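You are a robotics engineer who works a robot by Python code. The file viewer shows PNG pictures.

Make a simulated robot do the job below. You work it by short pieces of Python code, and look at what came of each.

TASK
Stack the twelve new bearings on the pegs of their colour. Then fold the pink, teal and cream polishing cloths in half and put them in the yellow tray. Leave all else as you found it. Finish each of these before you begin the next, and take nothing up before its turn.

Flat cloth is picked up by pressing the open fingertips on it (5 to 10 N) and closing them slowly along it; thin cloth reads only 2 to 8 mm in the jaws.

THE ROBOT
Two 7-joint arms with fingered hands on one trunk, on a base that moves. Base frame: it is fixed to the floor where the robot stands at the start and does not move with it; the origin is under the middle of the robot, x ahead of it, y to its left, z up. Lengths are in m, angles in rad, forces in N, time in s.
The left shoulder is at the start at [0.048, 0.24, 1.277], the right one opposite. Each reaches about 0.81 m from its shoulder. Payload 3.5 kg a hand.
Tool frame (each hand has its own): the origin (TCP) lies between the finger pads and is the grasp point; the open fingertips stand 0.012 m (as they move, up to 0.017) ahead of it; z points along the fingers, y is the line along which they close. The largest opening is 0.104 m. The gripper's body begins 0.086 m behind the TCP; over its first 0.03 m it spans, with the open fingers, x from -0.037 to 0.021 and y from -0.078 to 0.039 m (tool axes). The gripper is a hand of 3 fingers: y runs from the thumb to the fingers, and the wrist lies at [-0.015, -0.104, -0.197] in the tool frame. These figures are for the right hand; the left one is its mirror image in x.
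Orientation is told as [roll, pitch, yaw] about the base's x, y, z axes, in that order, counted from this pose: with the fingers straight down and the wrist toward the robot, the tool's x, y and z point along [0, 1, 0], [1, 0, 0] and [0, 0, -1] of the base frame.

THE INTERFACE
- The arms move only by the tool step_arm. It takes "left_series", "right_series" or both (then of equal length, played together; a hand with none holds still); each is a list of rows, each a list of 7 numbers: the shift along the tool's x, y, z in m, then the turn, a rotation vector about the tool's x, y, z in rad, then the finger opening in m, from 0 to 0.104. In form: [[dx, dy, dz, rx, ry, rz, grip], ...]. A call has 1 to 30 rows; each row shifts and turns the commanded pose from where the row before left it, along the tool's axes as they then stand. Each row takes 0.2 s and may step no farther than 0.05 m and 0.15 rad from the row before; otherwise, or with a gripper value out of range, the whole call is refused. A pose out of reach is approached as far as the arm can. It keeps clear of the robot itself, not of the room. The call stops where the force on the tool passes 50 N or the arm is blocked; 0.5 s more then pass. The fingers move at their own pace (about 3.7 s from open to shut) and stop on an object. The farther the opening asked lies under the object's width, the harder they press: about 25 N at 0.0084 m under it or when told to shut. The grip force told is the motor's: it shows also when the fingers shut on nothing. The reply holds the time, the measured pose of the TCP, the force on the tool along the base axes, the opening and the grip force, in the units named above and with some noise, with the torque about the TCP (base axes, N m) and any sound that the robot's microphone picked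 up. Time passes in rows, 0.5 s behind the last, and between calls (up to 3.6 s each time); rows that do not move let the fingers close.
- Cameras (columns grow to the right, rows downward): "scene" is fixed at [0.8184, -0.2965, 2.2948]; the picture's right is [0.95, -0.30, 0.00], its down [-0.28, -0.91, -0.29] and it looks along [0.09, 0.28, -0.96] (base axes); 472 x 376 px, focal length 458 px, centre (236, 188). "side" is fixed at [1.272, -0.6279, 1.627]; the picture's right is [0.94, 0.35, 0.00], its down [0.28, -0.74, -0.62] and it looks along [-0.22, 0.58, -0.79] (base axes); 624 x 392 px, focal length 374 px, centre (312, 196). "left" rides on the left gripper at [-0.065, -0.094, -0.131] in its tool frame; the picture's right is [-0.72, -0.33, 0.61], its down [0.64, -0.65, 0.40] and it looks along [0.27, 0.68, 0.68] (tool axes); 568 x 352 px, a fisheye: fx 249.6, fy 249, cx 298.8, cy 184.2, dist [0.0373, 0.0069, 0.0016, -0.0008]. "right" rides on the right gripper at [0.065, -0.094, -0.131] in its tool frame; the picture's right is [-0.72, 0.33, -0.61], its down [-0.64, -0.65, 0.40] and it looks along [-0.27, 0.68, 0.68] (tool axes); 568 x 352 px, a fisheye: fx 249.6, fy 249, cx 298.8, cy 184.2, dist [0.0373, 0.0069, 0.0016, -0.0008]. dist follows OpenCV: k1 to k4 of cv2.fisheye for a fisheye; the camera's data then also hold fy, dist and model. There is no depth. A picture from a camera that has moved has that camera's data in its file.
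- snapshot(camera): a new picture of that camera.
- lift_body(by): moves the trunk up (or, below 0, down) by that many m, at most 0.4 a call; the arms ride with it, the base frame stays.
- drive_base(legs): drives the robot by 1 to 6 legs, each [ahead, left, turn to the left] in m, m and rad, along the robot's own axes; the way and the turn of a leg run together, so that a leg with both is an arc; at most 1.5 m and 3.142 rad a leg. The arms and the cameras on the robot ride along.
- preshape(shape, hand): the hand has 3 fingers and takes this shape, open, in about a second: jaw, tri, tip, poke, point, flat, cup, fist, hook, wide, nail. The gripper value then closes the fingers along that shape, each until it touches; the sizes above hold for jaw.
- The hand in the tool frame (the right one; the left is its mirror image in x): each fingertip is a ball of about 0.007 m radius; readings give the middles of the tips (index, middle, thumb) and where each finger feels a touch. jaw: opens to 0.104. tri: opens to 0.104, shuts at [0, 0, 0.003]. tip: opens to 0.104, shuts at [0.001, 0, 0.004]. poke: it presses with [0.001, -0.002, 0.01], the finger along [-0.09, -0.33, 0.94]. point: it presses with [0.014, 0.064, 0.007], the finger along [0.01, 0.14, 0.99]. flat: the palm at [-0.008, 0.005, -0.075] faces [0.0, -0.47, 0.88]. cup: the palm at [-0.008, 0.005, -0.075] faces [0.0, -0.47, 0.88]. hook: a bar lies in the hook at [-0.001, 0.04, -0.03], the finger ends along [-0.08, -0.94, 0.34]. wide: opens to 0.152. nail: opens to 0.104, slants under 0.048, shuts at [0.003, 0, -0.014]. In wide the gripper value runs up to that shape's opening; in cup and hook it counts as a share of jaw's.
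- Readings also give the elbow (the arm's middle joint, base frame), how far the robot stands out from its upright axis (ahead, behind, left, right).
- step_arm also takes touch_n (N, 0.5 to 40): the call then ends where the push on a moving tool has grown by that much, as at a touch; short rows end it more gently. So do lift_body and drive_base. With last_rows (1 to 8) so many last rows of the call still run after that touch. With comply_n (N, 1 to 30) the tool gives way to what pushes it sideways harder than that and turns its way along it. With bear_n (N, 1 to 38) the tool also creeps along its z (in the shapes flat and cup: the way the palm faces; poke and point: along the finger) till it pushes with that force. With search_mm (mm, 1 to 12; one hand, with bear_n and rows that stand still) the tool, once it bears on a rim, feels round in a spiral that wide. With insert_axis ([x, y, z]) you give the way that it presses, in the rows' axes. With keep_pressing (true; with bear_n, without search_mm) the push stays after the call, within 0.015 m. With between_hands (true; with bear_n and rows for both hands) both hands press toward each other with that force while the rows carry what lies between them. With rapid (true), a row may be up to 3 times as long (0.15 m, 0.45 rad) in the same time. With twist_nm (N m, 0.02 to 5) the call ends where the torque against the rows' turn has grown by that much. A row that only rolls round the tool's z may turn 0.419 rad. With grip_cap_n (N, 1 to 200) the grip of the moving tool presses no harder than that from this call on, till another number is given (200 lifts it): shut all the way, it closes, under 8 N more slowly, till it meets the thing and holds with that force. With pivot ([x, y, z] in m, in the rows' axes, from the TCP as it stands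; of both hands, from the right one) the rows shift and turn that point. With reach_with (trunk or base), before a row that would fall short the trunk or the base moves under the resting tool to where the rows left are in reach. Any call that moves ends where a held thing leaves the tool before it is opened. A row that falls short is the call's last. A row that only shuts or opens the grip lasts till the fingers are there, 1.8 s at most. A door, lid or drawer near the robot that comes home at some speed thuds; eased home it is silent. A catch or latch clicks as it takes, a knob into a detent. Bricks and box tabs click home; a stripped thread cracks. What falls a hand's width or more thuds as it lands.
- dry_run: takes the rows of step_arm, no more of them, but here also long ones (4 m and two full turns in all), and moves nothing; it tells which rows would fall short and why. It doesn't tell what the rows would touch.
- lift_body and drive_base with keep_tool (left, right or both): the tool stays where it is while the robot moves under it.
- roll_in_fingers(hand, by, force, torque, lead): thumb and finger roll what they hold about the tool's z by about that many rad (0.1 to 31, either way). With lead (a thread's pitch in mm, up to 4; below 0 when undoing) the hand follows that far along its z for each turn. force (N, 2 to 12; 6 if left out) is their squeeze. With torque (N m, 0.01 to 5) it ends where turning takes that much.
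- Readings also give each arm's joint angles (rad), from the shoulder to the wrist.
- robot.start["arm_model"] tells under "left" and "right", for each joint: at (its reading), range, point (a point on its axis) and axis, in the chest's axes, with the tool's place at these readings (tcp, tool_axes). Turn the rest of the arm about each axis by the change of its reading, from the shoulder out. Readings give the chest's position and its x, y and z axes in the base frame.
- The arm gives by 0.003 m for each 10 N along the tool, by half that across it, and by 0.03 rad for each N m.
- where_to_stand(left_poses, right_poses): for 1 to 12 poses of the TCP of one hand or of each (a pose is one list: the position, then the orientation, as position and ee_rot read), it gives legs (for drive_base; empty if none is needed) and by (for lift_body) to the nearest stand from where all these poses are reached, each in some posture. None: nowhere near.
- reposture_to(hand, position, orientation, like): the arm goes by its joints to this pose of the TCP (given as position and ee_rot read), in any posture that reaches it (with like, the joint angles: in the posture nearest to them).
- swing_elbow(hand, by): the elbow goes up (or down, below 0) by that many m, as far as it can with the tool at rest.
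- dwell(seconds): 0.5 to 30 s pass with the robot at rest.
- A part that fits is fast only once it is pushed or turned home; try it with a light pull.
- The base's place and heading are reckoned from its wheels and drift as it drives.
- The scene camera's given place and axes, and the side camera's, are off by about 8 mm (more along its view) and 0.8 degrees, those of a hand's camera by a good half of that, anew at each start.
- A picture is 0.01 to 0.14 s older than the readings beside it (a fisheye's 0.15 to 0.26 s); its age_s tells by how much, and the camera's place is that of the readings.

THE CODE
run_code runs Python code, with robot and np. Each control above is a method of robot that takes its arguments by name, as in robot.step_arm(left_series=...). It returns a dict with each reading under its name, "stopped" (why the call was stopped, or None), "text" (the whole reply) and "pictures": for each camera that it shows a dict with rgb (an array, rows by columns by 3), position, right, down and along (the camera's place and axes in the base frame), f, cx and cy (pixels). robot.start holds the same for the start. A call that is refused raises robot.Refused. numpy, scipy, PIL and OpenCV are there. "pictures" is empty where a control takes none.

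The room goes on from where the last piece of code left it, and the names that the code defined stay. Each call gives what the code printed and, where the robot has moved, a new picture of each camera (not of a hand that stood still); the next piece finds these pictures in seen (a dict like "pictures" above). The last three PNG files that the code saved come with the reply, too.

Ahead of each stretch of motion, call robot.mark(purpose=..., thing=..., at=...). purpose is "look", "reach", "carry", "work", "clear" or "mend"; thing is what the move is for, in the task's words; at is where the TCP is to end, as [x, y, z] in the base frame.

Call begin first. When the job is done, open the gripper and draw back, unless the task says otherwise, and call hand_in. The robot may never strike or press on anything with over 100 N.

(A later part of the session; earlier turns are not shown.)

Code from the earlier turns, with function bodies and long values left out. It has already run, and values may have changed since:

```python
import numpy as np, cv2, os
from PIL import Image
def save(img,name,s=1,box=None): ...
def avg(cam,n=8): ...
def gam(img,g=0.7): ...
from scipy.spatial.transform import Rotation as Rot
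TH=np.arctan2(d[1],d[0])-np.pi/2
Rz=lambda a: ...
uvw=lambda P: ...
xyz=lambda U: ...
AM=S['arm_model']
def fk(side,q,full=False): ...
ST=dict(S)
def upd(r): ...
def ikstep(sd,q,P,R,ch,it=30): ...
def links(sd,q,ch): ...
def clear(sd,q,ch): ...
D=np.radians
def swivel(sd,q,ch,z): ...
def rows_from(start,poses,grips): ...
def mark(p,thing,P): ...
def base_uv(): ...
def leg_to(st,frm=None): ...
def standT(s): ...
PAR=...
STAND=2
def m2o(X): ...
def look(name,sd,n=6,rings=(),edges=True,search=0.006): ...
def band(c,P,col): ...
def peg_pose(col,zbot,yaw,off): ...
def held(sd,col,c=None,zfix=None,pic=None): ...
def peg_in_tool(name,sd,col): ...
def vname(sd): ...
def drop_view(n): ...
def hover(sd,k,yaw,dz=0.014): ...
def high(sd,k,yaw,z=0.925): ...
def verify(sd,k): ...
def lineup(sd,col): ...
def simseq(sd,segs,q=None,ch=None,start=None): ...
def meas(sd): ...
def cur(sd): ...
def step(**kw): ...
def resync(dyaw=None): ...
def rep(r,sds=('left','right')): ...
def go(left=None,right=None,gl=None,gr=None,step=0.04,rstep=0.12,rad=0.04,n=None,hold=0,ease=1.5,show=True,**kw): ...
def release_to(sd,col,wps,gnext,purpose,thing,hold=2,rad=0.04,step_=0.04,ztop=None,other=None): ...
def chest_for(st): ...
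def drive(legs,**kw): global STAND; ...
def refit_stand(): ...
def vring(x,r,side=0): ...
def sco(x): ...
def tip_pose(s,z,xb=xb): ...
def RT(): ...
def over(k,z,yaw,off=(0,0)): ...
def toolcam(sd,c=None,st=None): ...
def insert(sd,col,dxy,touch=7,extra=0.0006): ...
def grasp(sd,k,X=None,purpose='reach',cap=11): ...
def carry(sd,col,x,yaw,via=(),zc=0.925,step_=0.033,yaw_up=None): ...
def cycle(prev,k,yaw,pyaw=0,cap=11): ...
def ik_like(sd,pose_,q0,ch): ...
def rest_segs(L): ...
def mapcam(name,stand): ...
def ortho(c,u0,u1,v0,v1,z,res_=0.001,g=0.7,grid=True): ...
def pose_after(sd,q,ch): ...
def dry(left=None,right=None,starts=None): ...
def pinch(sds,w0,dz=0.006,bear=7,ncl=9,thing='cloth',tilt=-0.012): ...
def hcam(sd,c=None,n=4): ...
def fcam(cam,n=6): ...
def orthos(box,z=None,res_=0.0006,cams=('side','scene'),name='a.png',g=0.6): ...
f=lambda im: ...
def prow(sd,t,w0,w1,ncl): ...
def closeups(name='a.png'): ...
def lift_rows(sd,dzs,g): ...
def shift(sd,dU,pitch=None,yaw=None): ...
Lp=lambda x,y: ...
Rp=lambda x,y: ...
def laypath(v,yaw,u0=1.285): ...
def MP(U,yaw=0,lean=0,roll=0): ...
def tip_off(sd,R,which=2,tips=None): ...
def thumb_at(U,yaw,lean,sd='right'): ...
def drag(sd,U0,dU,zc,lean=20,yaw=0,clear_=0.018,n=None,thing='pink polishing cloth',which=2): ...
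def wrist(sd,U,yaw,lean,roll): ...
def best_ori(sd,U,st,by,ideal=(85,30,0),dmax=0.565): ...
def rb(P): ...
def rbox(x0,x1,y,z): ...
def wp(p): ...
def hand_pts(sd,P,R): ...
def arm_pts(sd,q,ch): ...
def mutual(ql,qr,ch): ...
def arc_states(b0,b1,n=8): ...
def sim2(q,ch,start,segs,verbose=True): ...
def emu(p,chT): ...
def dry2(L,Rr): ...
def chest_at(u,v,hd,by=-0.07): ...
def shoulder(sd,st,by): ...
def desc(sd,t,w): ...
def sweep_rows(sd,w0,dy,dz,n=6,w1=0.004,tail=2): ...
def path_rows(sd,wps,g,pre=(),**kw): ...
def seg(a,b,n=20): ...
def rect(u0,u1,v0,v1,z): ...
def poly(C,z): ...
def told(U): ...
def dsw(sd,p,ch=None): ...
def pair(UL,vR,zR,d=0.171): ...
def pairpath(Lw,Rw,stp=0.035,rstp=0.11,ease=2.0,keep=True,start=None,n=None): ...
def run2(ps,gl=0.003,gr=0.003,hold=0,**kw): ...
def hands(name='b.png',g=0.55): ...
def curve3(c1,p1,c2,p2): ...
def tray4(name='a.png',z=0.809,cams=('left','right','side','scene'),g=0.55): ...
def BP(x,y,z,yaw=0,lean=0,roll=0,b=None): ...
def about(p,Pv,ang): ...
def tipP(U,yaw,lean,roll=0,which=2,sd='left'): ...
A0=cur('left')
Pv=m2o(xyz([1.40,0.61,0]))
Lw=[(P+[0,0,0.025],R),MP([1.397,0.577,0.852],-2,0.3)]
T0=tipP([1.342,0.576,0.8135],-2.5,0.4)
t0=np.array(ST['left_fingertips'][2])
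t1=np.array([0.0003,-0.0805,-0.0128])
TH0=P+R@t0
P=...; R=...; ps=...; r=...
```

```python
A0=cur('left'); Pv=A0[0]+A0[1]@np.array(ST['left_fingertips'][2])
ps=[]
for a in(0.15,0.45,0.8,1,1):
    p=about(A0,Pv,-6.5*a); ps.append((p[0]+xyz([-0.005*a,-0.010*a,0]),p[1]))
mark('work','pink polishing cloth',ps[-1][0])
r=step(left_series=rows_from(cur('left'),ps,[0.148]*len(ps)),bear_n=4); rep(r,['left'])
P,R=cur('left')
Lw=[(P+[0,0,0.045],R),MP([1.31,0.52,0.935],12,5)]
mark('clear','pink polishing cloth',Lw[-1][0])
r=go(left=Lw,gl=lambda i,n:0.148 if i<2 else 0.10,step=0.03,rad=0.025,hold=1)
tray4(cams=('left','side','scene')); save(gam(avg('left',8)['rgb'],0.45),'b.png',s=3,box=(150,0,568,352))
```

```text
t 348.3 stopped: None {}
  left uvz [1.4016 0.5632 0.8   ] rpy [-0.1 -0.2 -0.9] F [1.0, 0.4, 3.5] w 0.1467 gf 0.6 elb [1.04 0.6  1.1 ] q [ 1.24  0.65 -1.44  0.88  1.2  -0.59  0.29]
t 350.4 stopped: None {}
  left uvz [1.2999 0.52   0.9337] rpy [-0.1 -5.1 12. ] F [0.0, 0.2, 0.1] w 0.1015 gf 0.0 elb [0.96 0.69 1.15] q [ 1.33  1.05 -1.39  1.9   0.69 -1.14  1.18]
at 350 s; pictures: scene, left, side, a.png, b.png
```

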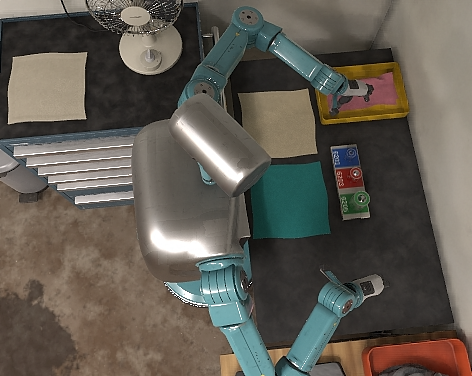

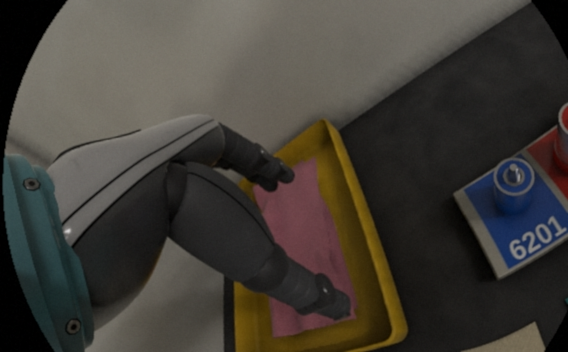

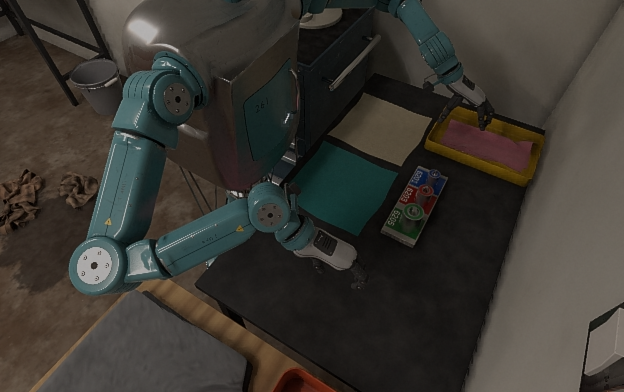

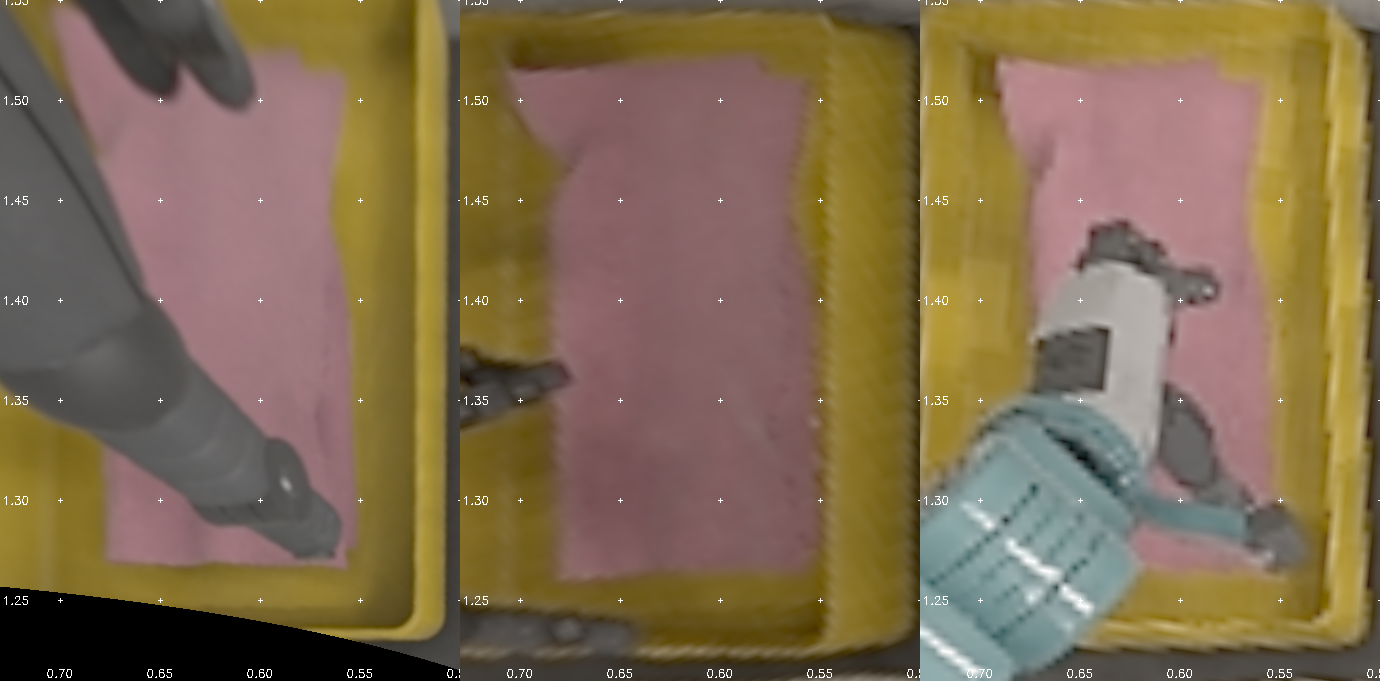

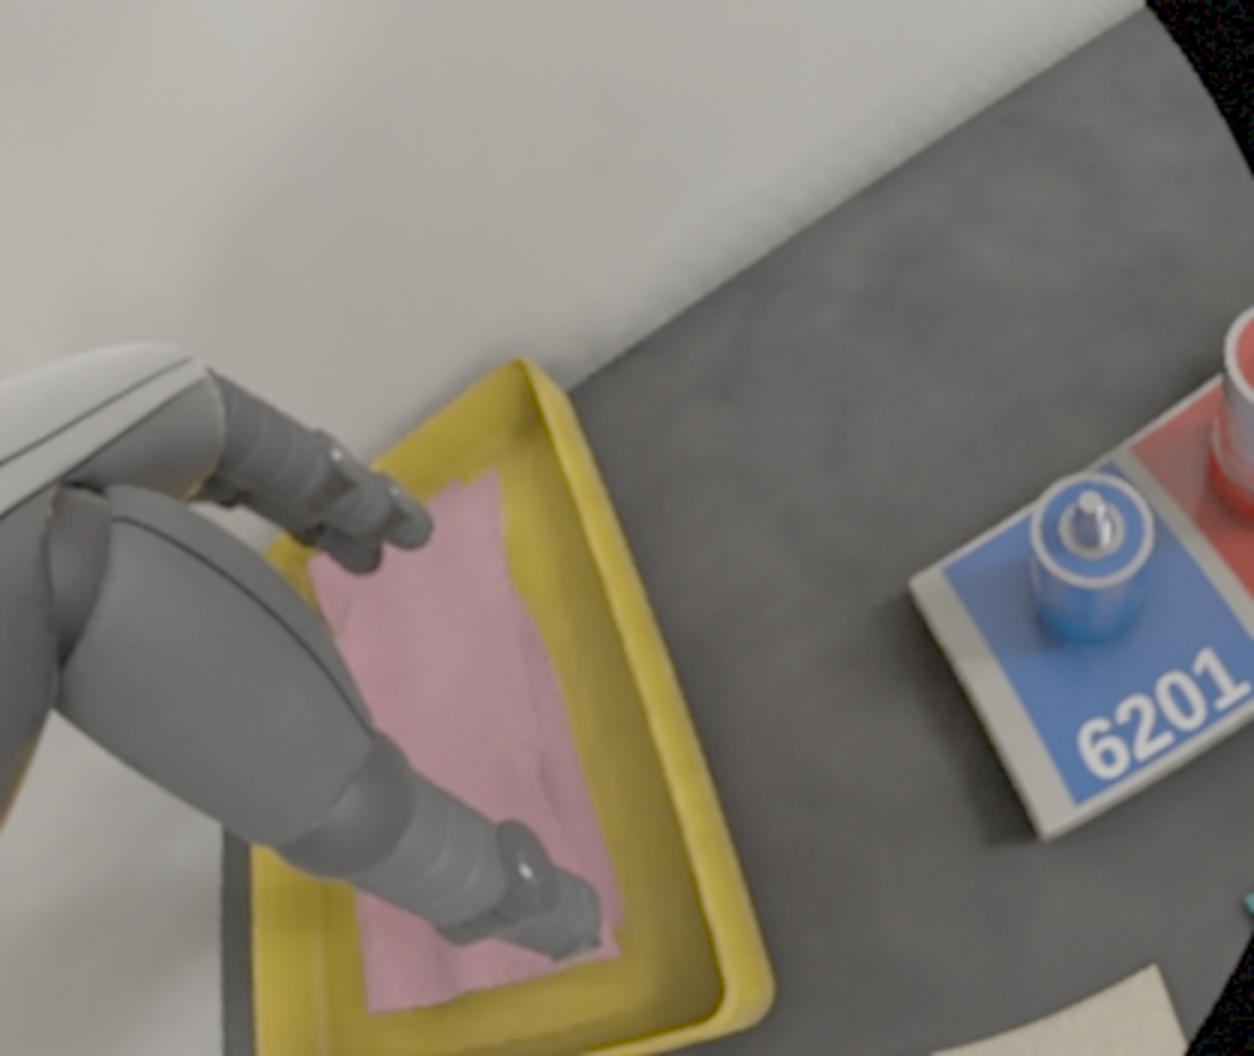

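```python
def ikstep2(sd,q,P,R,ch,it=40):
    q=np.array(q,float); Pc=ch[1].T@(P-ch[0]); Rc=ch[1].T@R; rg=np.array(AM[sd]['range'])
    for i in range(it):
        p,Rt,Ps,Ax=fk(sd,q,True); e=np.r_[Pc-p,Rot.from_matrix(Rc@Rt.T).as_rotvec()*0.3]
        if np.linalg.norm(e)<2e-4: break
        J=np.r_[np.cross(Ax,p-Ps).T,Ax.T*0.3]
        dq=J.T@np.linalg.solve(J@J.T+1e-4*np.eye(6),e); n=np.abs(dq).max()
        q=np.clip(q+dq*min(1,0.2/n),rg[:,0],rg[:,1])
    return q,np.linalg.norm(e)
def torso_gap(sd,q,b):
    s,e,w,p,Rt=links(sd,q,chest_at(*b)); H,r=hand_pts(sd,p,Rt); X=np.r_[np.linspace(e,w,6),H]; r=np.r_[np.linspace(0.06,0.05,6),r]
    U=(uvw(X)-[b[0],b[1],0])@Rz(b[2]); d=np.hypot(np.maximum(U[:,0]-0.10,0),np.maximum(np.abs(U[:,1])-0.10,0))-0.09
    return (np.where(U[:,2]>0.82,d,1)-r).min()
def story(steps,q=None,b=None,verbose=True):
    q={sd:np.array(ST[sd+'_joint angles']) for sd in('left','right')} if q is None else dict(q); b=base_uv() if b is None else np.array(b); worst=9
    for kind,arg in steps:
        ch=chest_at(*b); a={sd:pose_after(sd,q[sd],ch) for sd in q}; rec=[]; me=0
        def note(b):
            ch=chest_at(*b); c=clear('left',q['left'],ch); rec.append((c['cab'],c['fan'],min(c['wall'],clear('right',q['right'],ch)['wall']),mutual(q['left'],q['right'],ch),min(torso_gap(sd,q[sd],b) for sd in q)))
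        if kind=='go':
            ps=pairpath(arg[0],arg[1],keep=False,start=a)
            for pl,pr in zip(ps['left'],ps['right']):
                for sd,p in(('left',pl),('right',pr)): q[sd],e=ikstep(sd,q[sd],*p,ch); me=max(me,e)
                note(b)
        elif kind=='swing': q['left']=swivel('left',q['left'],ch,arg); note(b)
        else:
            for bb in arc_states(b,arg,10):
                for sd in q:
                    if kind in('keep','keep'+sd): q[sd],e=ikstep(sd,q[sd],*a[sd],chest_at(*bb)); me=max(me,e)
                note(bb)
            b=np.array(arg)
        m=np.min(rec,0); ch=chest_at(*b); worst=min(worst,m[0]+0.03,m[1],m[4]+0.03,0.1-10*me)
        if verbose: print(kind,'cab/fan/wall/mutual/torso',np.round(m,3),'err %.4f'%me,'\n   L',np.round(uvw(pose_after('left',q['left'],ch)[0]),2),'elb',np.round(uvw(links('left',q['left'],ch)[1]),2),np.round(q['left'],2),'\n   R',np.round(uvw(pose_after('right',q['right'],ch)[0]),2),'elb',np.round(uvw(links('right',q['right'],ch)[1]),2),np.round(q['right'],2))
    return q,worst
def pairP(c,ang,z,oL,oR,d=0.171):
    e=np.array([-np.sin(D(ang)),np.cos(D(ang))])*d/2
    return MP([c[0]+e[0],c[1]+e[1],z],*oL),MP([c[0]-e[0],c[1]-e[1],z],*oR)
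def unz(*pp): return [p[0] for p in pp],[p[1] for p in pp]
def ride_from(p,b_from,b_to):
    c0,c1=chest_at(*b_from),chest_at(*b_to); return c0[0]+c0[1]@(c1[1].T@(p[0]-c1[0])),c0[1]@c1[1].T@p[1]
BT=(0.757,0.188,D(50))
b0=base_uv()
for bt in[(0.675,0.185,D(3)),(0.675,0.185,D(-8)),(0.66,0.15,D(0))]:
    print('######',bt)
    hov=pairP((1.075,0.25),-1.3,0.88,(-7,0),(5,0)); pre=[ride_from(p,b0,bt) for p in hov]
    story([('go',([pre[0]],[pre[1]])),('ride',bt),('go',unz(pairP((1.075,0.25),-1.3,0.8145,(-7,0),(5,0)))),
      ('go',unz(pairP((1.085,0.25),0,0.93,(-5,8),(6,8)),pairP((1.20,0.29),18,1.02,(10,15,-4),(24,18)),pairP((1.29,0.345),38,1.025,(24,15,-8),(44,20)))),
      ('keep',BT),('go',unz(pairP((1.36,0.445),76,1.0,(53,8,-17),(75,13,-8))))])
```

```text
###### (0.675, 0.185, np.float64(0.05235987755982989))
go cab/fan/wall/mutual/torso [0.119 0.087 0.189 0.017 0.022] err 0.0001 
   L [1.15 0.34 0.88] elb [1.   0.64 1.09] [ 1.17  0.81 -1.55  2.34  0.43 -1.44  1.4 ] 
   R [1.15 0.17 0.88] elb [ 0.99 -0.1   0.95] [ 0.61  0.28 -1.05  2.22  0.01 -1.87  1.05]
ride cab/fan/wall/mutual/torso [0.072 0.085 0.236 0.017 0.022] err 0.0000 
   L [1.07 0.33 0.88] elb [0.91 0.64 1.09] [ 1.17  0.81 -1.55  2.34  0.43 -1.44  1.4 ] 
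   R [1.06 0.16 0.88] elb [ 0.91 -0.1   0.95] [ 0.61  0.28 -1.05  2.22  0.01 -1.87  1.05]
go cab/fan/wall/mutual/torso [0.043 0.074 0.238 0.017 0.015] err 0.0002 
   L [1.07 0.33 0.81] elb [0.9  0.63 1.06] [ 1.06  0.78 -1.63  2.2   0.25 -1.31  1.43] 
   R [1.06 0.16 0.81] elb [ 0.88 -0.12  0.94] [ 0.52  0.33 -1.11  2.08 -0.07 -1.66  1.1 ]
go cab/fan/wall/mutual/torso [0.045 0.074 0.169 0.018 0.014] err 0.0001 
   L [1.23 0.41 1.02] elb [0.94 0.63 1.14] [ 1.39  0.78 -1.27  2.06  0.5  -1.59  1.54] 
   R [1.33 0.28 1.03] elb [ 1.03 -0.03  1.09] [ 1.24  0.06 -0.84  1.17  0.75 -0.95  0.08]
keep cab/fan/wall/mutual/torso [0.1   0.08  0.169 0.064 0.104] err 0.0001 
   L [1.23 0.41 1.02] elb [0.86 0.56 1.14] [ 1.47 -0.16 -1.42  1.53  0.53 -1.29  1.28] 
   R [1.33 0.28 1.03] elb [ 1.19 -0.12  1.1 ] [-0.32  1.18  0.51  2.44  0.66 -1.13  0.83]
go cab/fan/wall/mutual/torso [0.094 0.091 0.087 0.058 0.085] err 0.0002 
   L [1.27 0.47 1.  ] elb [0.88 0.52 1.14] [ 1.42 -0.31 -1.36  1.14  0.45 -1.36  1.55] 
   R [1.43 0.42 1.  ] elb [1.26 0.1  1.33] [-0.72  2.4   0.2   1.57  0.87  0.07  1.16]
###### (0.675, 0.185, np.float64(-0.13962634015954636))
go cab/fan/wall/mutual/torso [0.099 0.071 0.18  0.017 0.02 ] err 0.0001 
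   L [1.11 0.41 0.88] elb [0.94 0.69 1.11] [ 1.1   1.06 -1.55  2.5   0.35 -1.47  1.53] 
   R [1.14 0.24 0.88] elb [ 1.   -0.05  0.96] [ 0.68  0.12 -1.13  2.05  0.04 -1.79  0.96]
ride cab/fan/wall/mutual/torso [0.1   0.084 0.194 0.017 0.02 ] err 0.0000 
   L [1.07 0.33 0.88] elb [0.95 0.64 1.11] [ 1.1   1.06 -1.55  2.5   0.35 -1.47  1.53] 
   R [1.06 0.16 0.88] elb [ 0.87 -0.1   0.96] [ 0.68  0.12 -1.13  2.05  0.04 -1.79  0.96]
go cab/fan/wall/mutual/torso [0.082 0.107 0.236 0.017 0.01 ] err 0.0002 
   L [1.07 0.33 0.81] elb [0.94 0.63 1.08] [ 0.98  1.01 -1.63  2.35  0.16 -1.35  1.58] 
   R [1.06 0.16 0.81] elb [ 0.85 -0.11  0.94] [ 0.61  0.17 -1.19  1.93 -0.03 -1.58  1.01]
go cab/fan/wall/mutual/torso [0.084 0.1   0.169 0.018 0.011] err 0.0675 
   L [1.23 0.41 1.03] elb [0.96 0.65 1.16] [ 1.35  1.09 -1.25  2.25  0.53 -1.62  1.64] 
   R [1.33 0.28 1.02] elb [0.99 0.   1.13] [ 1.37 -0.27 -0.86  0.73  0.89 -0.81 -0.16]
keep cab/fan/wall/mutual/torso [0.102 0.08  0.169 0.064 0.105] err 0.0002 
   L [1.23 0.41 1.03] elb [0.86 0.56 1.15] [ 1.48 -0.16 -1.43  1.53  0.54 -1.28  1.29] 
   R [1.33 0.28 1.02] elb [ 1.19 -0.12  1.1 ] [-0.31  1.17  0.5   2.44  0.66 -1.13  0.82]
go cab/fan/wall/mutual/torso [0.096 0.09  0.087 0.058 0.085] err 0.0002 
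   L [1.27 0.47 1.  ] elb [0.88 0.52 1.14] [ 1.42 -0.31 -1.36  1.14  0.46 -1.36  1.56] 
   R [1.43 0.42 1.  ] elb [1.26 0.1  1.34] [-0.72  2.4   0.2   1.57  0.88  0.07  1.15]
###### (0.66, 0.15, np.float64(0.0))
go cab/fan/wall/mutual/torso [0.113 0.082 0.186 0.017 0.026] err 0.0001 
   L [1.15 0.39 0.88] elb [0.96 0.68 1.11] [ 1.16  1.   -1.52  2.36  0.45 -1.32  1.36] 
   R [1.16 0.22 0.88] elb [ 1.01 -0.06  0.96] [ 0.69  0.13 -1.1   2.04  0.01 -1.83  1.03]
ride cab/fan/wall/mutual/torso [0.076 0.066 0.203 0.017 0.026] err 0.0000 
   L [1.07 0.33 0.88] elb [0.89 0.63 1.11] [ 1.16  1.   -1.52  2.36  0.45 -1.32  1.36] 
   R [1.06 0.16 0.88] elb [ 0.9  -0.1   0.96] [ 0.69  0.13 -1.1   2.04  0.01 -1.83  1.03]
go cab/fan/wall/mutual/torso [0.048 0.064 0.247 0.017 0.016] err 0.0002 
   L [1.07 0.33 0.81] elb [0.88 0.62 1.08] [ 1.04  0.95 -1.6   2.22  0.27 -1.2   1.41] 
   R [1.06 0.16 0.81] elb [ 0.87 -0.12  0.94] [ 0.61  0.18 -1.16  1.91 -0.06 -1.63  1.09]
go cab/fan/wall/mutual/torso [0.051 0.056 0.169 0.018 0.017] err 0.0001 
   L [1.23 0.41 1.02] elb [0.92 0.62 1.15] [ 1.39  0.95 -1.27  2.06  0.54 -1.48  1.51] 
   R [1.33 0.28 1.03] elb [ 1.01 -0.02  1.13] [ 1.36 -0.17 -0.86  0.8   0.81 -0.83 -0.04]
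keep cab/fan/wall/mutual/torso [0.103 0.079 0.169 0.064 0.105] err 0.0002 
   L [1.23 0.41 1.02] elb [0.86 0.56 1.15] [ 1.48 -0.16 -1.44  1.53  0.54 -1.28  1.29] 
   R [1.33 0.28 1.03] elb [ 1.19 -0.12  1.1 ] [-0.31  1.17  0.5   2.44  0.66 -1.13  0.82]
go cab/fan/wall/mutual/torso [0.097 0.089 0.087 0.058 0.086] err 0.0002 
   L [1.27 0.47 1.  ] elb [0.88 0.52 1.14] [ 1.43 -0.31 -1.37  1.14  0.46 -1.36  1.56] 
   R [1.43 0.42 1.  ] elb [1.26 0.1  1.34] [-0.72  2.4   0.2   1.57  0.87  0.07  1.15]
at 350 s; pictures: none, as the robot has not moved
```

```python
bt=(0.675,0.185,D(3)); hov=pairP((1.075,0.25),-1.3,0.88,(-7,0),(5,0)); pre=[ride_from(p,b0,bt) for p in hov]
qa,_=story([('go',([pre[0]],[pre[1]])),('ride',bt),('go',unz(pairP((1.075,0.25),-1.3,0.8145,(-7,0),(5,0))))],verbose=False)
for c,ang,oL,oR in[((1.295,0.41),48,(32,15,-8),(48,24,-4)),((1.305,0.40),52,(36,13,-10),(48,22,-8))]:
    print('####',c)
    story([('go',unz(pairP((1.085,0.25),0,0.93,(-5,8),(6,8)),pairP((1.195,0.32),22,1.02,(12,15,-4),(26,18)),pairP(c,ang,1.025,oL,oR))),
      ('keep',BT),('go',unz(pairP((1.355,0.445),76,0.96,(53,8,-17),(75,13,-8)))),('go',unz(pairP((1.37,0.55),84,0.875,(64,16,-19),(82,19,-6)),pairP((1.372,0.635),84,0.85,(64,23,-25),(76,28,-16))))],q=qa,b=bt)
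```

```text
#### (1.295, 0.41)
go cab/fan/wall/mutual/torso [0.046 0.059 0.157 0.018 0.014] err 0.0002 
   L [1.22 0.47 1.02] elb [0.92 0.66 1.15] [ 1.38  0.89 -1.26  2.08  0.51 -1.62  1.59] 
   R [1.35 0.35 1.03] elb [1.03 0.03 1.12] [ 1.34 -0.16 -0.9   0.83  0.73 -0.74 -0.  ]
keep cab/fan/wall/mutual/torso [0.099 0.055 0.157 0.05  0.115] err 0.0001 
   L [1.22 0.47 1.02] elb [0.84 0.58 1.14] [ 1.48 -0.09 -1.41  1.53  0.51 -1.33  1.33] 
   R [1.35 0.35 1.03] elb [ 1.23 -0.05  1.11] [ 0.41  1.22 -0.29  2.31  0.46 -1.14  0.93]
go cab/fan/wall/mutual/torso [0.074 0.071 0.092 0.05  0.081] err 0.0002 
   L [1.26 0.47 0.96] elb [0.87 0.52 1.11] [ 1.35 -0.29 -1.41  1.15  0.39 -1.31  1.6 ] 
   R [1.43 0.42 0.96] elb [1.26 0.04 1.09] [ 0.87  0.97 -0.63  1.57  1.09 -0.88 -0.11]
go cab/fan/wall/mutual/torso [0.03  0.119 0.073 0.068 0.062] err 0.0006 
   L [1.28 0.64 0.85] elb [0.86 0.51 1.07] [ 1.2  -0.28 -1.59  0.51 -0.07 -0.67  2.02] 
   R [1.45 0.63 0.85] elb [1.18 0.28 1.08] [ 1.19  0.13 -0.42  0.2   1.63 -0.25 -1.54]
#### (1.305, 0.4)
go cab/fan/wall/mutual/torso [0.046 0.06  0.143 0.018 0.014] err 0.0002 
   L [1.23 0.45 1.02] elb [0.93 0.64 1.14] [ 1.38  0.82 -1.25  2.03  0.52 -1.67  1.65] 
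   R [1.36 0.35 1.03] elb [1.03 0.05 1.13] [ 1.39 -0.21 -0.9   0.72  0.7  -0.73 -0.03]
keep cab/fan/wall/mutual/torso [0.102 0.074 0.143 0.039 0.11 ] err 0.0001 
   L [1.23 0.45 1.02] elb [0.86 0.57 1.15] [ 1.48 -0.15 -1.4   1.48  0.52 -1.38  1.39] 
   R [1.36 0.35 1.03] elb [ 1.24 -0.05  1.11] [ 0.52  1.22 -0.38  2.27  0.48 -1.21  0.88]
go cab/fan/wall/mutual/torso [0.076 0.087 0.092 0.04  0.082] err 0.0001 
   L [1.26 0.47 0.96] elb [0.87 0.52 1.12] [ 1.36 -0.29 -1.42  1.15  0.41 -1.31  1.61] 
   R [1.43 0.42 0.96] elb [1.26 0.04 1.09] [ 0.88  0.98 -0.64  1.57  1.09 -0.88 -0.11]
go cab/fan/wall/mutual/torso [0.031 0.119 0.073 0.068 0.062] err 0.0006 
   L [1.28 0.64 0.85] elb [0.86 0.51 1.07] [ 1.21 -0.28 -1.61  0.51 -0.05 -0.67  2.03] 
   R [1.45 0.63 0.85] elb [1.18 0.28 1.08] [ 1.19  0.13 -0.43  0.2   1.63 -0.25 -1.54]
at 350 s; pictures: none, as the robot has not moved
```

```python
hov=pairP((1.075,0.257),-1.3,0.875,(-7,0),(5,0)); pre=[ride_from(p,base_uv(),bt) for p in hov]
mid=(MP([1.235,0.43,0.93],3,3),MP([1.20,0.05,0.92],6,4))
t=dry2([mid[0],pre[0]],[mid[1],pre[1]]); print(t)
if 'every row' in t[0]:
    mark('reach','teal polishing cloth',(pre[0][0]+pre[1][0])/2)
    r=run2(pairpath([mid[0],pre[0]],[mid[1],pre[1]],stp=0.04,keep=False),gl=0.060,gr=0.060)
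    ql=np.array(ST['left_joint angles']); c=clear('left',ql,chest_at(*bt)); print(c)
    if r['stopped'] is None and c['fan']>0.05 and c['cab']>0.03:
        mark('reach','teal polishing cloth',(hov[0][0]+hov[1][0])/2)
        r=drive([leg_to((0.673,0.185,D(3)))]); rep(r); print(r['left_fingertips'],r['right_fingertips'])
```

```text
['every row is in reach']
t 352.5 stopped: None {}
  left uvz [1.1483 0.3431 0.8746] rpy [ 0.1  0.  -6.7] F [0.7, 0.2, 0.5] w 0.0604 gf 0.1 elb [0.99 0.64 1.09] q [ 1.16  0.83 -1.56  2.35  0.41 -1.43  1.41]
  right uvz [1.1459 0.1735 0.8749] rpy [0.1 0.  5. ] F [0.3, -0.4, 0.3] w 0.0608 gf 0.0 elb [ 0.99 -0.1   0.95] q [ 0.62  0.27 -1.07  2.19  0.   -1.86  1.06]
{'cab': 0.069, 'fan': 0.08, 'wall': 0.233, 'tab': 0.118}
base [0.6759 0.185 ] 2.6885812885357585
t 353.9 stopped: None {}
  left uvz [1.0655 0.3419 0.8749] rpy [ 0.1  0.  -6.7] F [0.3, 0.1, 0.9] w 0.0604 gf 0.0 elb [0.91 0.64 1.09] q [ 1.17  0.83 -1.56  2.35  0.42 -1.43  1.41]
  right uvz [1.0623 0.1717 0.8754] rpy [0.1 0.  5. ] F [0.0, -0.7, 0.7] w 0.0608 gf 0.0 elb [ 0.91 -0.1   0.95] q [ 0.62  0.27 -1.07  2.19  0.   -1.86  1.06]
[[-0.0058, 0.0365, 0.0039], [0.0116, 0.0368, 0.0038], [-0.0008, -0.0383, 0.0032]] [[0.0053, 0.0379, 0.0043], [-0.011, 0.0369, 0.0047], [-0.0003, -0.0384, 0.0034]]
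at 354 s; pictures: scene, right, left, side
```

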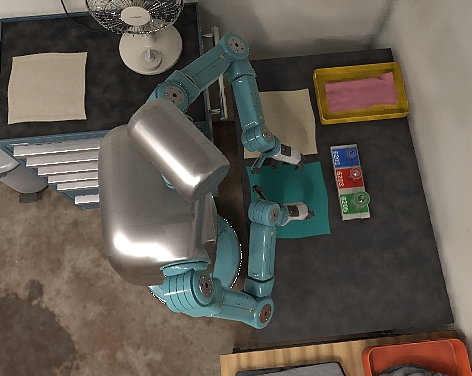

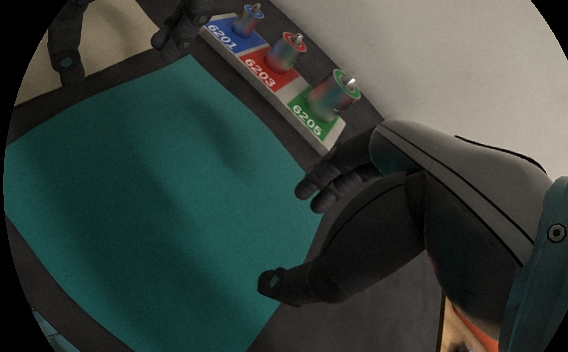

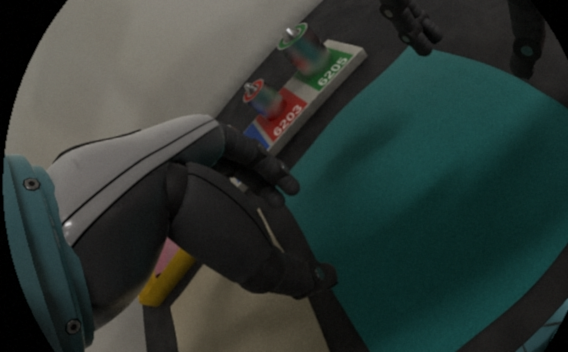

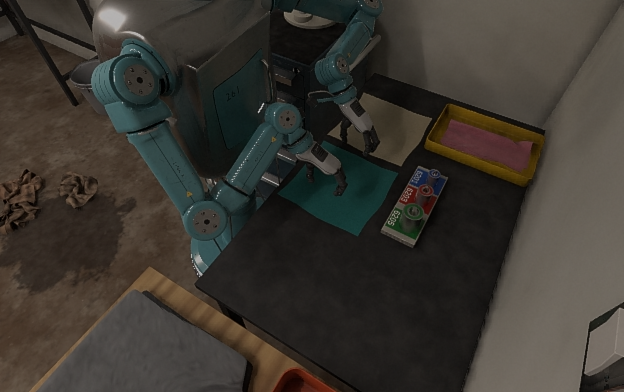

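```python
look(vname('right'),'right'); look(vname('left'),'left'); refit_stand()
cl,cr=hcam('left',n=8),hcam('right',n=8)
Image.fromarray(np.concatenate([ortho(c,0.92,1.24,0.10,0.41,0.802,0.0005,0.5) for c in(cl,cr)],1)).save('a.png')
TQ0={sd:np.array(ST[sd+'_wrist_torque']) for sd in('left','right')}; print(TQ0)
```

```text
edges 34
 edges 26
 stand [ 0.009  -0.0024 -0.0015]
{'left': array([ 0.04,  0.09, -0.01]), 'right': array([0.07, 0.04, 0.04])}
at 354 s; pictures: a.png
```

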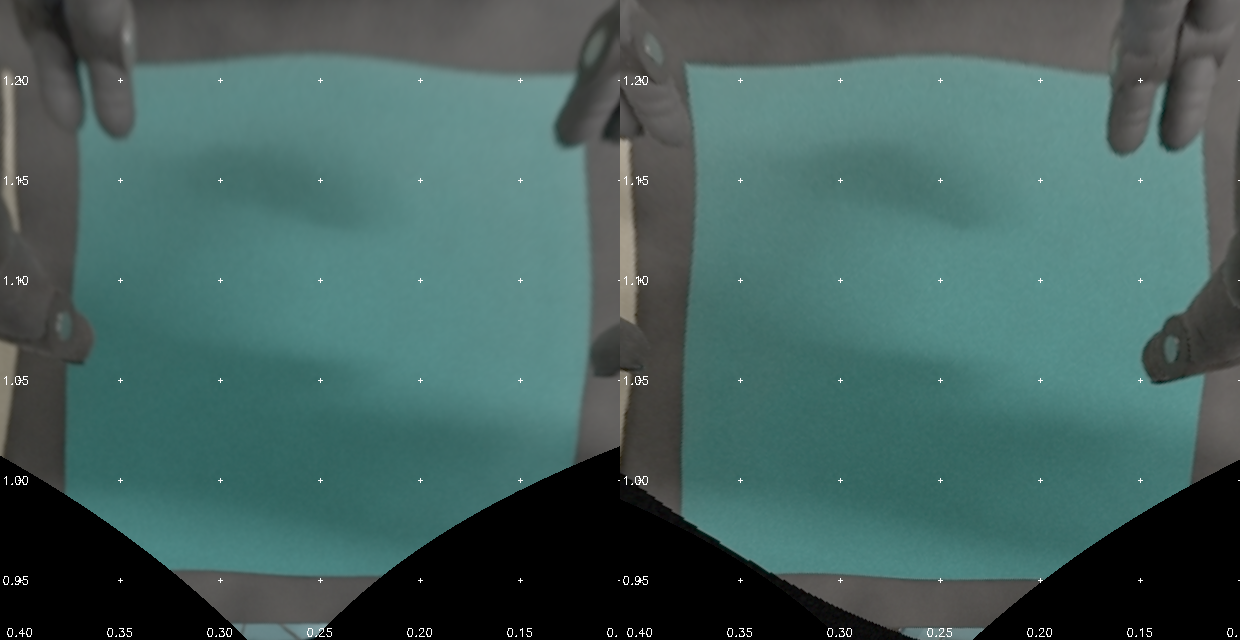

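```python
tl=MP([1.0805,0.339,0.817],-4.3,-0.3); tr=MP([1.0765,0.168,0.817],1.7,-0.3)
t=dry2([tl],[tr]); print(t)
if 'every row' in t[0]:
    mark('reach','teal polishing cloth',(tl[0]+tr[0])/2)
    up=lambda p,z:(p[0]+[0,0,z],p[1])
    r=run2(pairpath([up(tl,0.02),tl],[up(tr,0.02),tr],stp=0.018,keep=False),gl=0.060,gr=0.060)
    z=[[0,0,0,0,0,0,0.060]]*5
    r=step(left_series=z,right_series=z,bear_n=8,grip_cap_n=8); rep(r)
    print({sd:np.round(np.array(ST[sd+'_wrist_torque'])@Rz(TH),2) for sd in('left','right')})
```

```text
['every row is in reach']
t 355.3 stopped: None {}
  left uvz [1.0712 0.3391 0.8169] rpy [ 0.1  0.2 -4. ] F [0.5, -0.4, 0.2] w 0.0604 gf 0.1 elb [0.91 0.63 1.06] q [ 1.04  0.78 -1.6   2.2   0.26 -1.36  1.46]
  right uvz [1.0676 0.169  0.8168] rpy [0.1 0.1 1.9] F [0.1, -0.3, 0.3] w 0.0608 gf 0.1 elb [ 0.88 -0.11  0.94] q [ 0.54  0.3  -1.11  2.06 -0.09 -1.7   1.13]
t 356.8 stopped: None {'left_mean force': [0.93, 0.81, 6.02], 'right_mean force': [-0.06, -0.84, 6.72]}
  left uvz [1.0713 0.3392 0.8123] rpy [ 0.1 -0.2 -4. ] F [1.4, 1.0, 9.2] w 0.0604 gf 0.1 elb [0.9  0.63 1.06] q [ 1.03  0.77 -1.6   2.19  0.25 -1.35  1.46]
  right uvz [1.0678 0.1685 0.8124] rpy [ 0.2 -0.3  1.8] F [-0.9, -0.9, 9.2] w 0.06 gf 0.1 elb [ 0.88 -0.11  0.94] q [ 0.53  0.3  -1.11  2.05 -0.1  -1.68  1.13]
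{'left': array([0.02, 0.09, 0.  ]), 'right': array([-0.1 , -0.14, -0.02])}
at 357 s; pictures: scene, right, left, side
```

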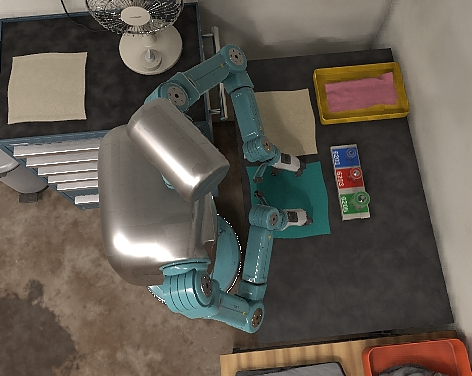

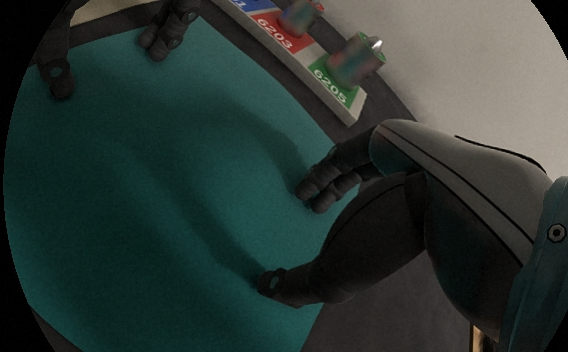

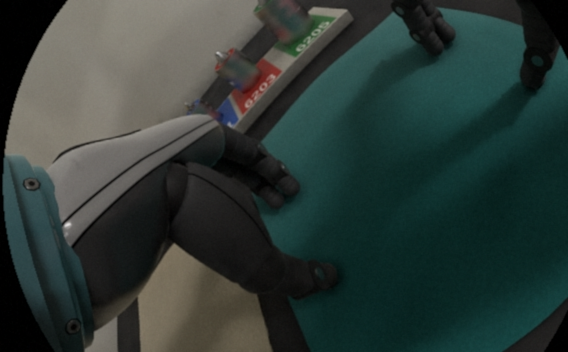

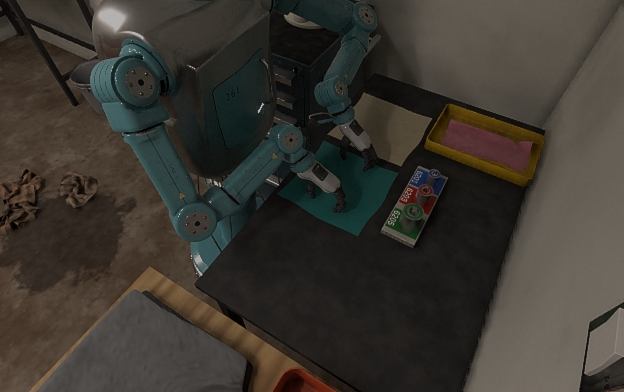

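```python
def close_rows(sd,w0,w1,n,dlean=0,dy=0,dz=0,tail=1):
    P,R=cur(sd); ps=[]; hy=R[:,1]*[1,1,0]; hy/=np.linalg.norm(hy); ax=np.cross(hy,[0,0,1])
    for s in np.linspace(0,1,n+1)[1:]:
        ps.append((P+hy*dy*s+[0,0,-dz*s],Rot.from_rotvec(ax*D(dlean)*min(1,s*n/3)).as_matrix()@R))
    gs=list(np.linspace(w0,w1,n+1)[1:])
    return rows_from((P,R),ps+[ps[-1]]*tail,gs+[w1]*tail)
mark('work','teal polishing cloth',(cur('left')[0]+cur('right')[0])/2)
r=step(left_series=close_rows('left',0.060,0.030,9),right_series=close_rows('right',0.060,0.030,9,dlean=0.25),bear_n=8,grip_cap_n=8); rep(r)
print({sd:np.round(np.array(ST[sd+'_wrist_torque'])@Rz(TH),2) for sd in('left','right')})
def tipsU(sd): 
    P,R=meas(sd); o=m2o(np.zeros(3)); Rm,tm=standT(PAR['s_%d'%STAND])
    return np.round([uvw(Rm@(P+R@np.array(t))+tm) for t in ST[sd+'_fingertips']],3).tolist()
print(tipsU('left'),tipsU('right'))
def top4(box,name='a.png',cams=('left','right','side','scene'),res=0.0007):
    Image.fromarray(np.concatenate([ortho(fcam(k) if k in('side','scene') else hcam(k,n=8),*box,0.802,res,0.5) for k in cams],1)).save(name)
top4((0.92,1.24,0.10,0.41))
```

```text
t 359.9 stopped: None {'left_mean force': [3.75, -0.58, 7.65], 'right_mean force': [2.78, -0.31, 7.38]}
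  left uvz [1.0743 0.3386 0.8125] rpy [-0.1 -0.5 -4. ] F [4.0, 0.6, 8.7] w 0.0266 gf 1.9 elb [0.9  0.63 1.06] q [ 1.03  0.77 -1.6   2.18  0.24 -1.34  1.46]
  right uvz [1.0686 0.1687 0.8117] rpy [ 0.2 -0.5  2.1] F [3.9, -0.1, 6.8] w 0.0277 gf 3.0 elb [ 0.88 -0.11  0.94] q [ 0.52  0.3  -1.11  2.05 -0.1  -1.67  1.13]
{'left': array([-0.13, -0.17,  0.  ]), 'right': array([-0.06, -0.09,  0.09])}
[[1.107, 0.331, 0.809], [1.106, 0.347, 0.808], [1.067, 0.339, 0.81]] [[1.096, 0.175, 0.809], [1.103, 0.157, 0.809], [1.063, 0.168, 0.811]]
at 360 s; pictures: scene, right, left, side, a.png
```

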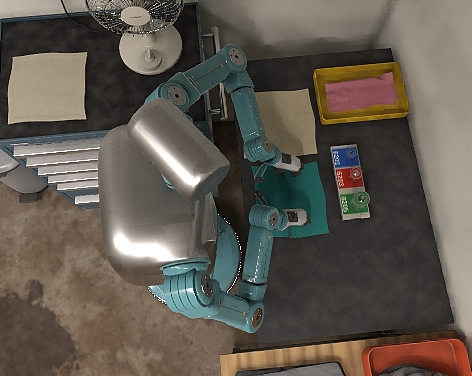

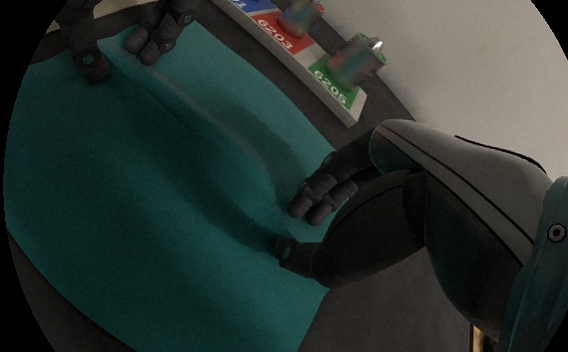

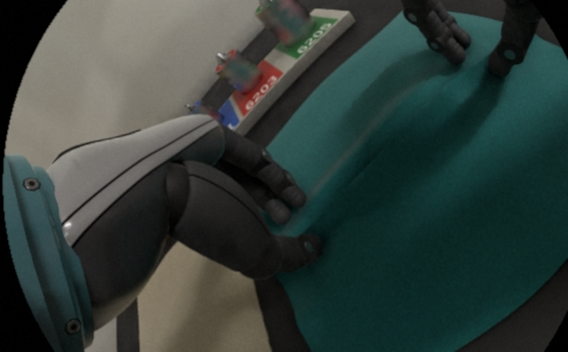

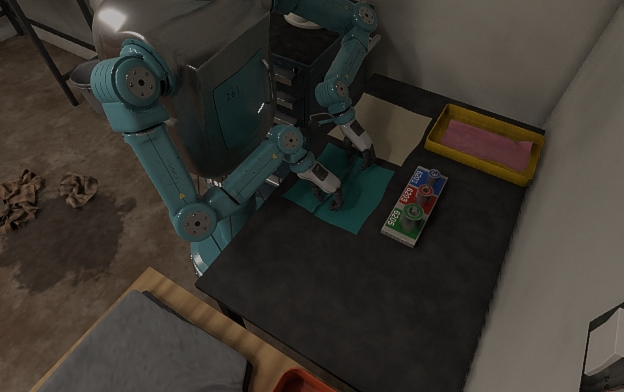

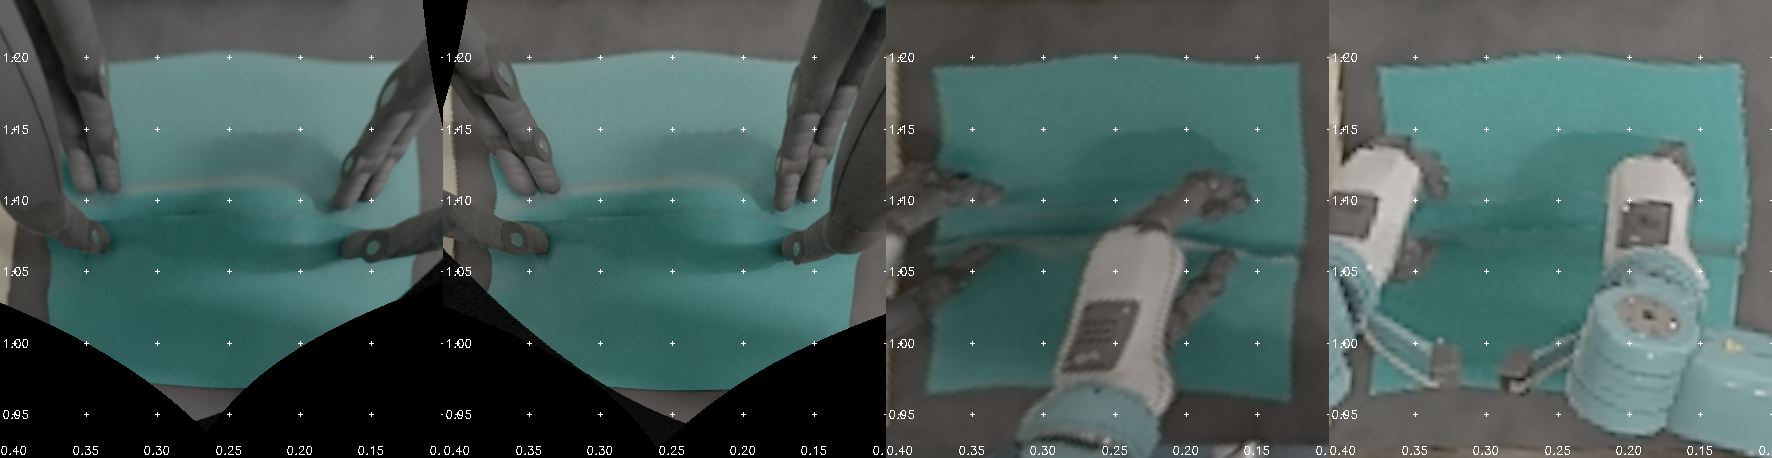

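```python
closeups('b.png')
r=step(left_series=close_rows('left',0.027,0.004,6,dlean=2,dy=-0.009,tail=2),right_series=close_rows('right',0.027,0.004,6,dlean=2,dy=-0.005,tail=2),bear_n=4,grip_cap_n=8); rep(r)
print(tipsU('left'),tipsU('right'))
closeups('c.png'); top4((0.92,1.24,0.10,0.41))
```

```text
t 362.2 stopped: None {'left_mean force': [3.42, -0.82, 5.12], 'right_mean force': [1.01, -0.35, 4.69]}
  left uvz [1.0627 0.3402 0.8112] rpy [ 0.1 -1.9 -3.8] F [2.5, -0.5, 5.1] w 0.0144 gf 7.6 elb [0.9  0.63 1.05] q [ 1.    0.79 -1.61  2.22  0.17 -1.36  1.48]
  right uvz [1.0629 0.1684 0.8109] rpy [-0.1 -2.2  2.1] F [1.2, -0.8, 4.3] w 0.0125 gf 8.1 elb [ 0.87 -0.11  0.94] q [ 0.51  0.31 -1.14  2.06 -0.15 -1.67  1.15]
[[1.085, 0.333, 0.809], [1.087, 0.35, 0.809], [1.067, 0.339, 0.81]] [[1.082, 0.174, 0.808], [1.084, 0.157, 0.809], [1.067, 0.168, 0.81]]
at 362 s; pictures: scene, right, left, side, b.png, c.png, a.png
```

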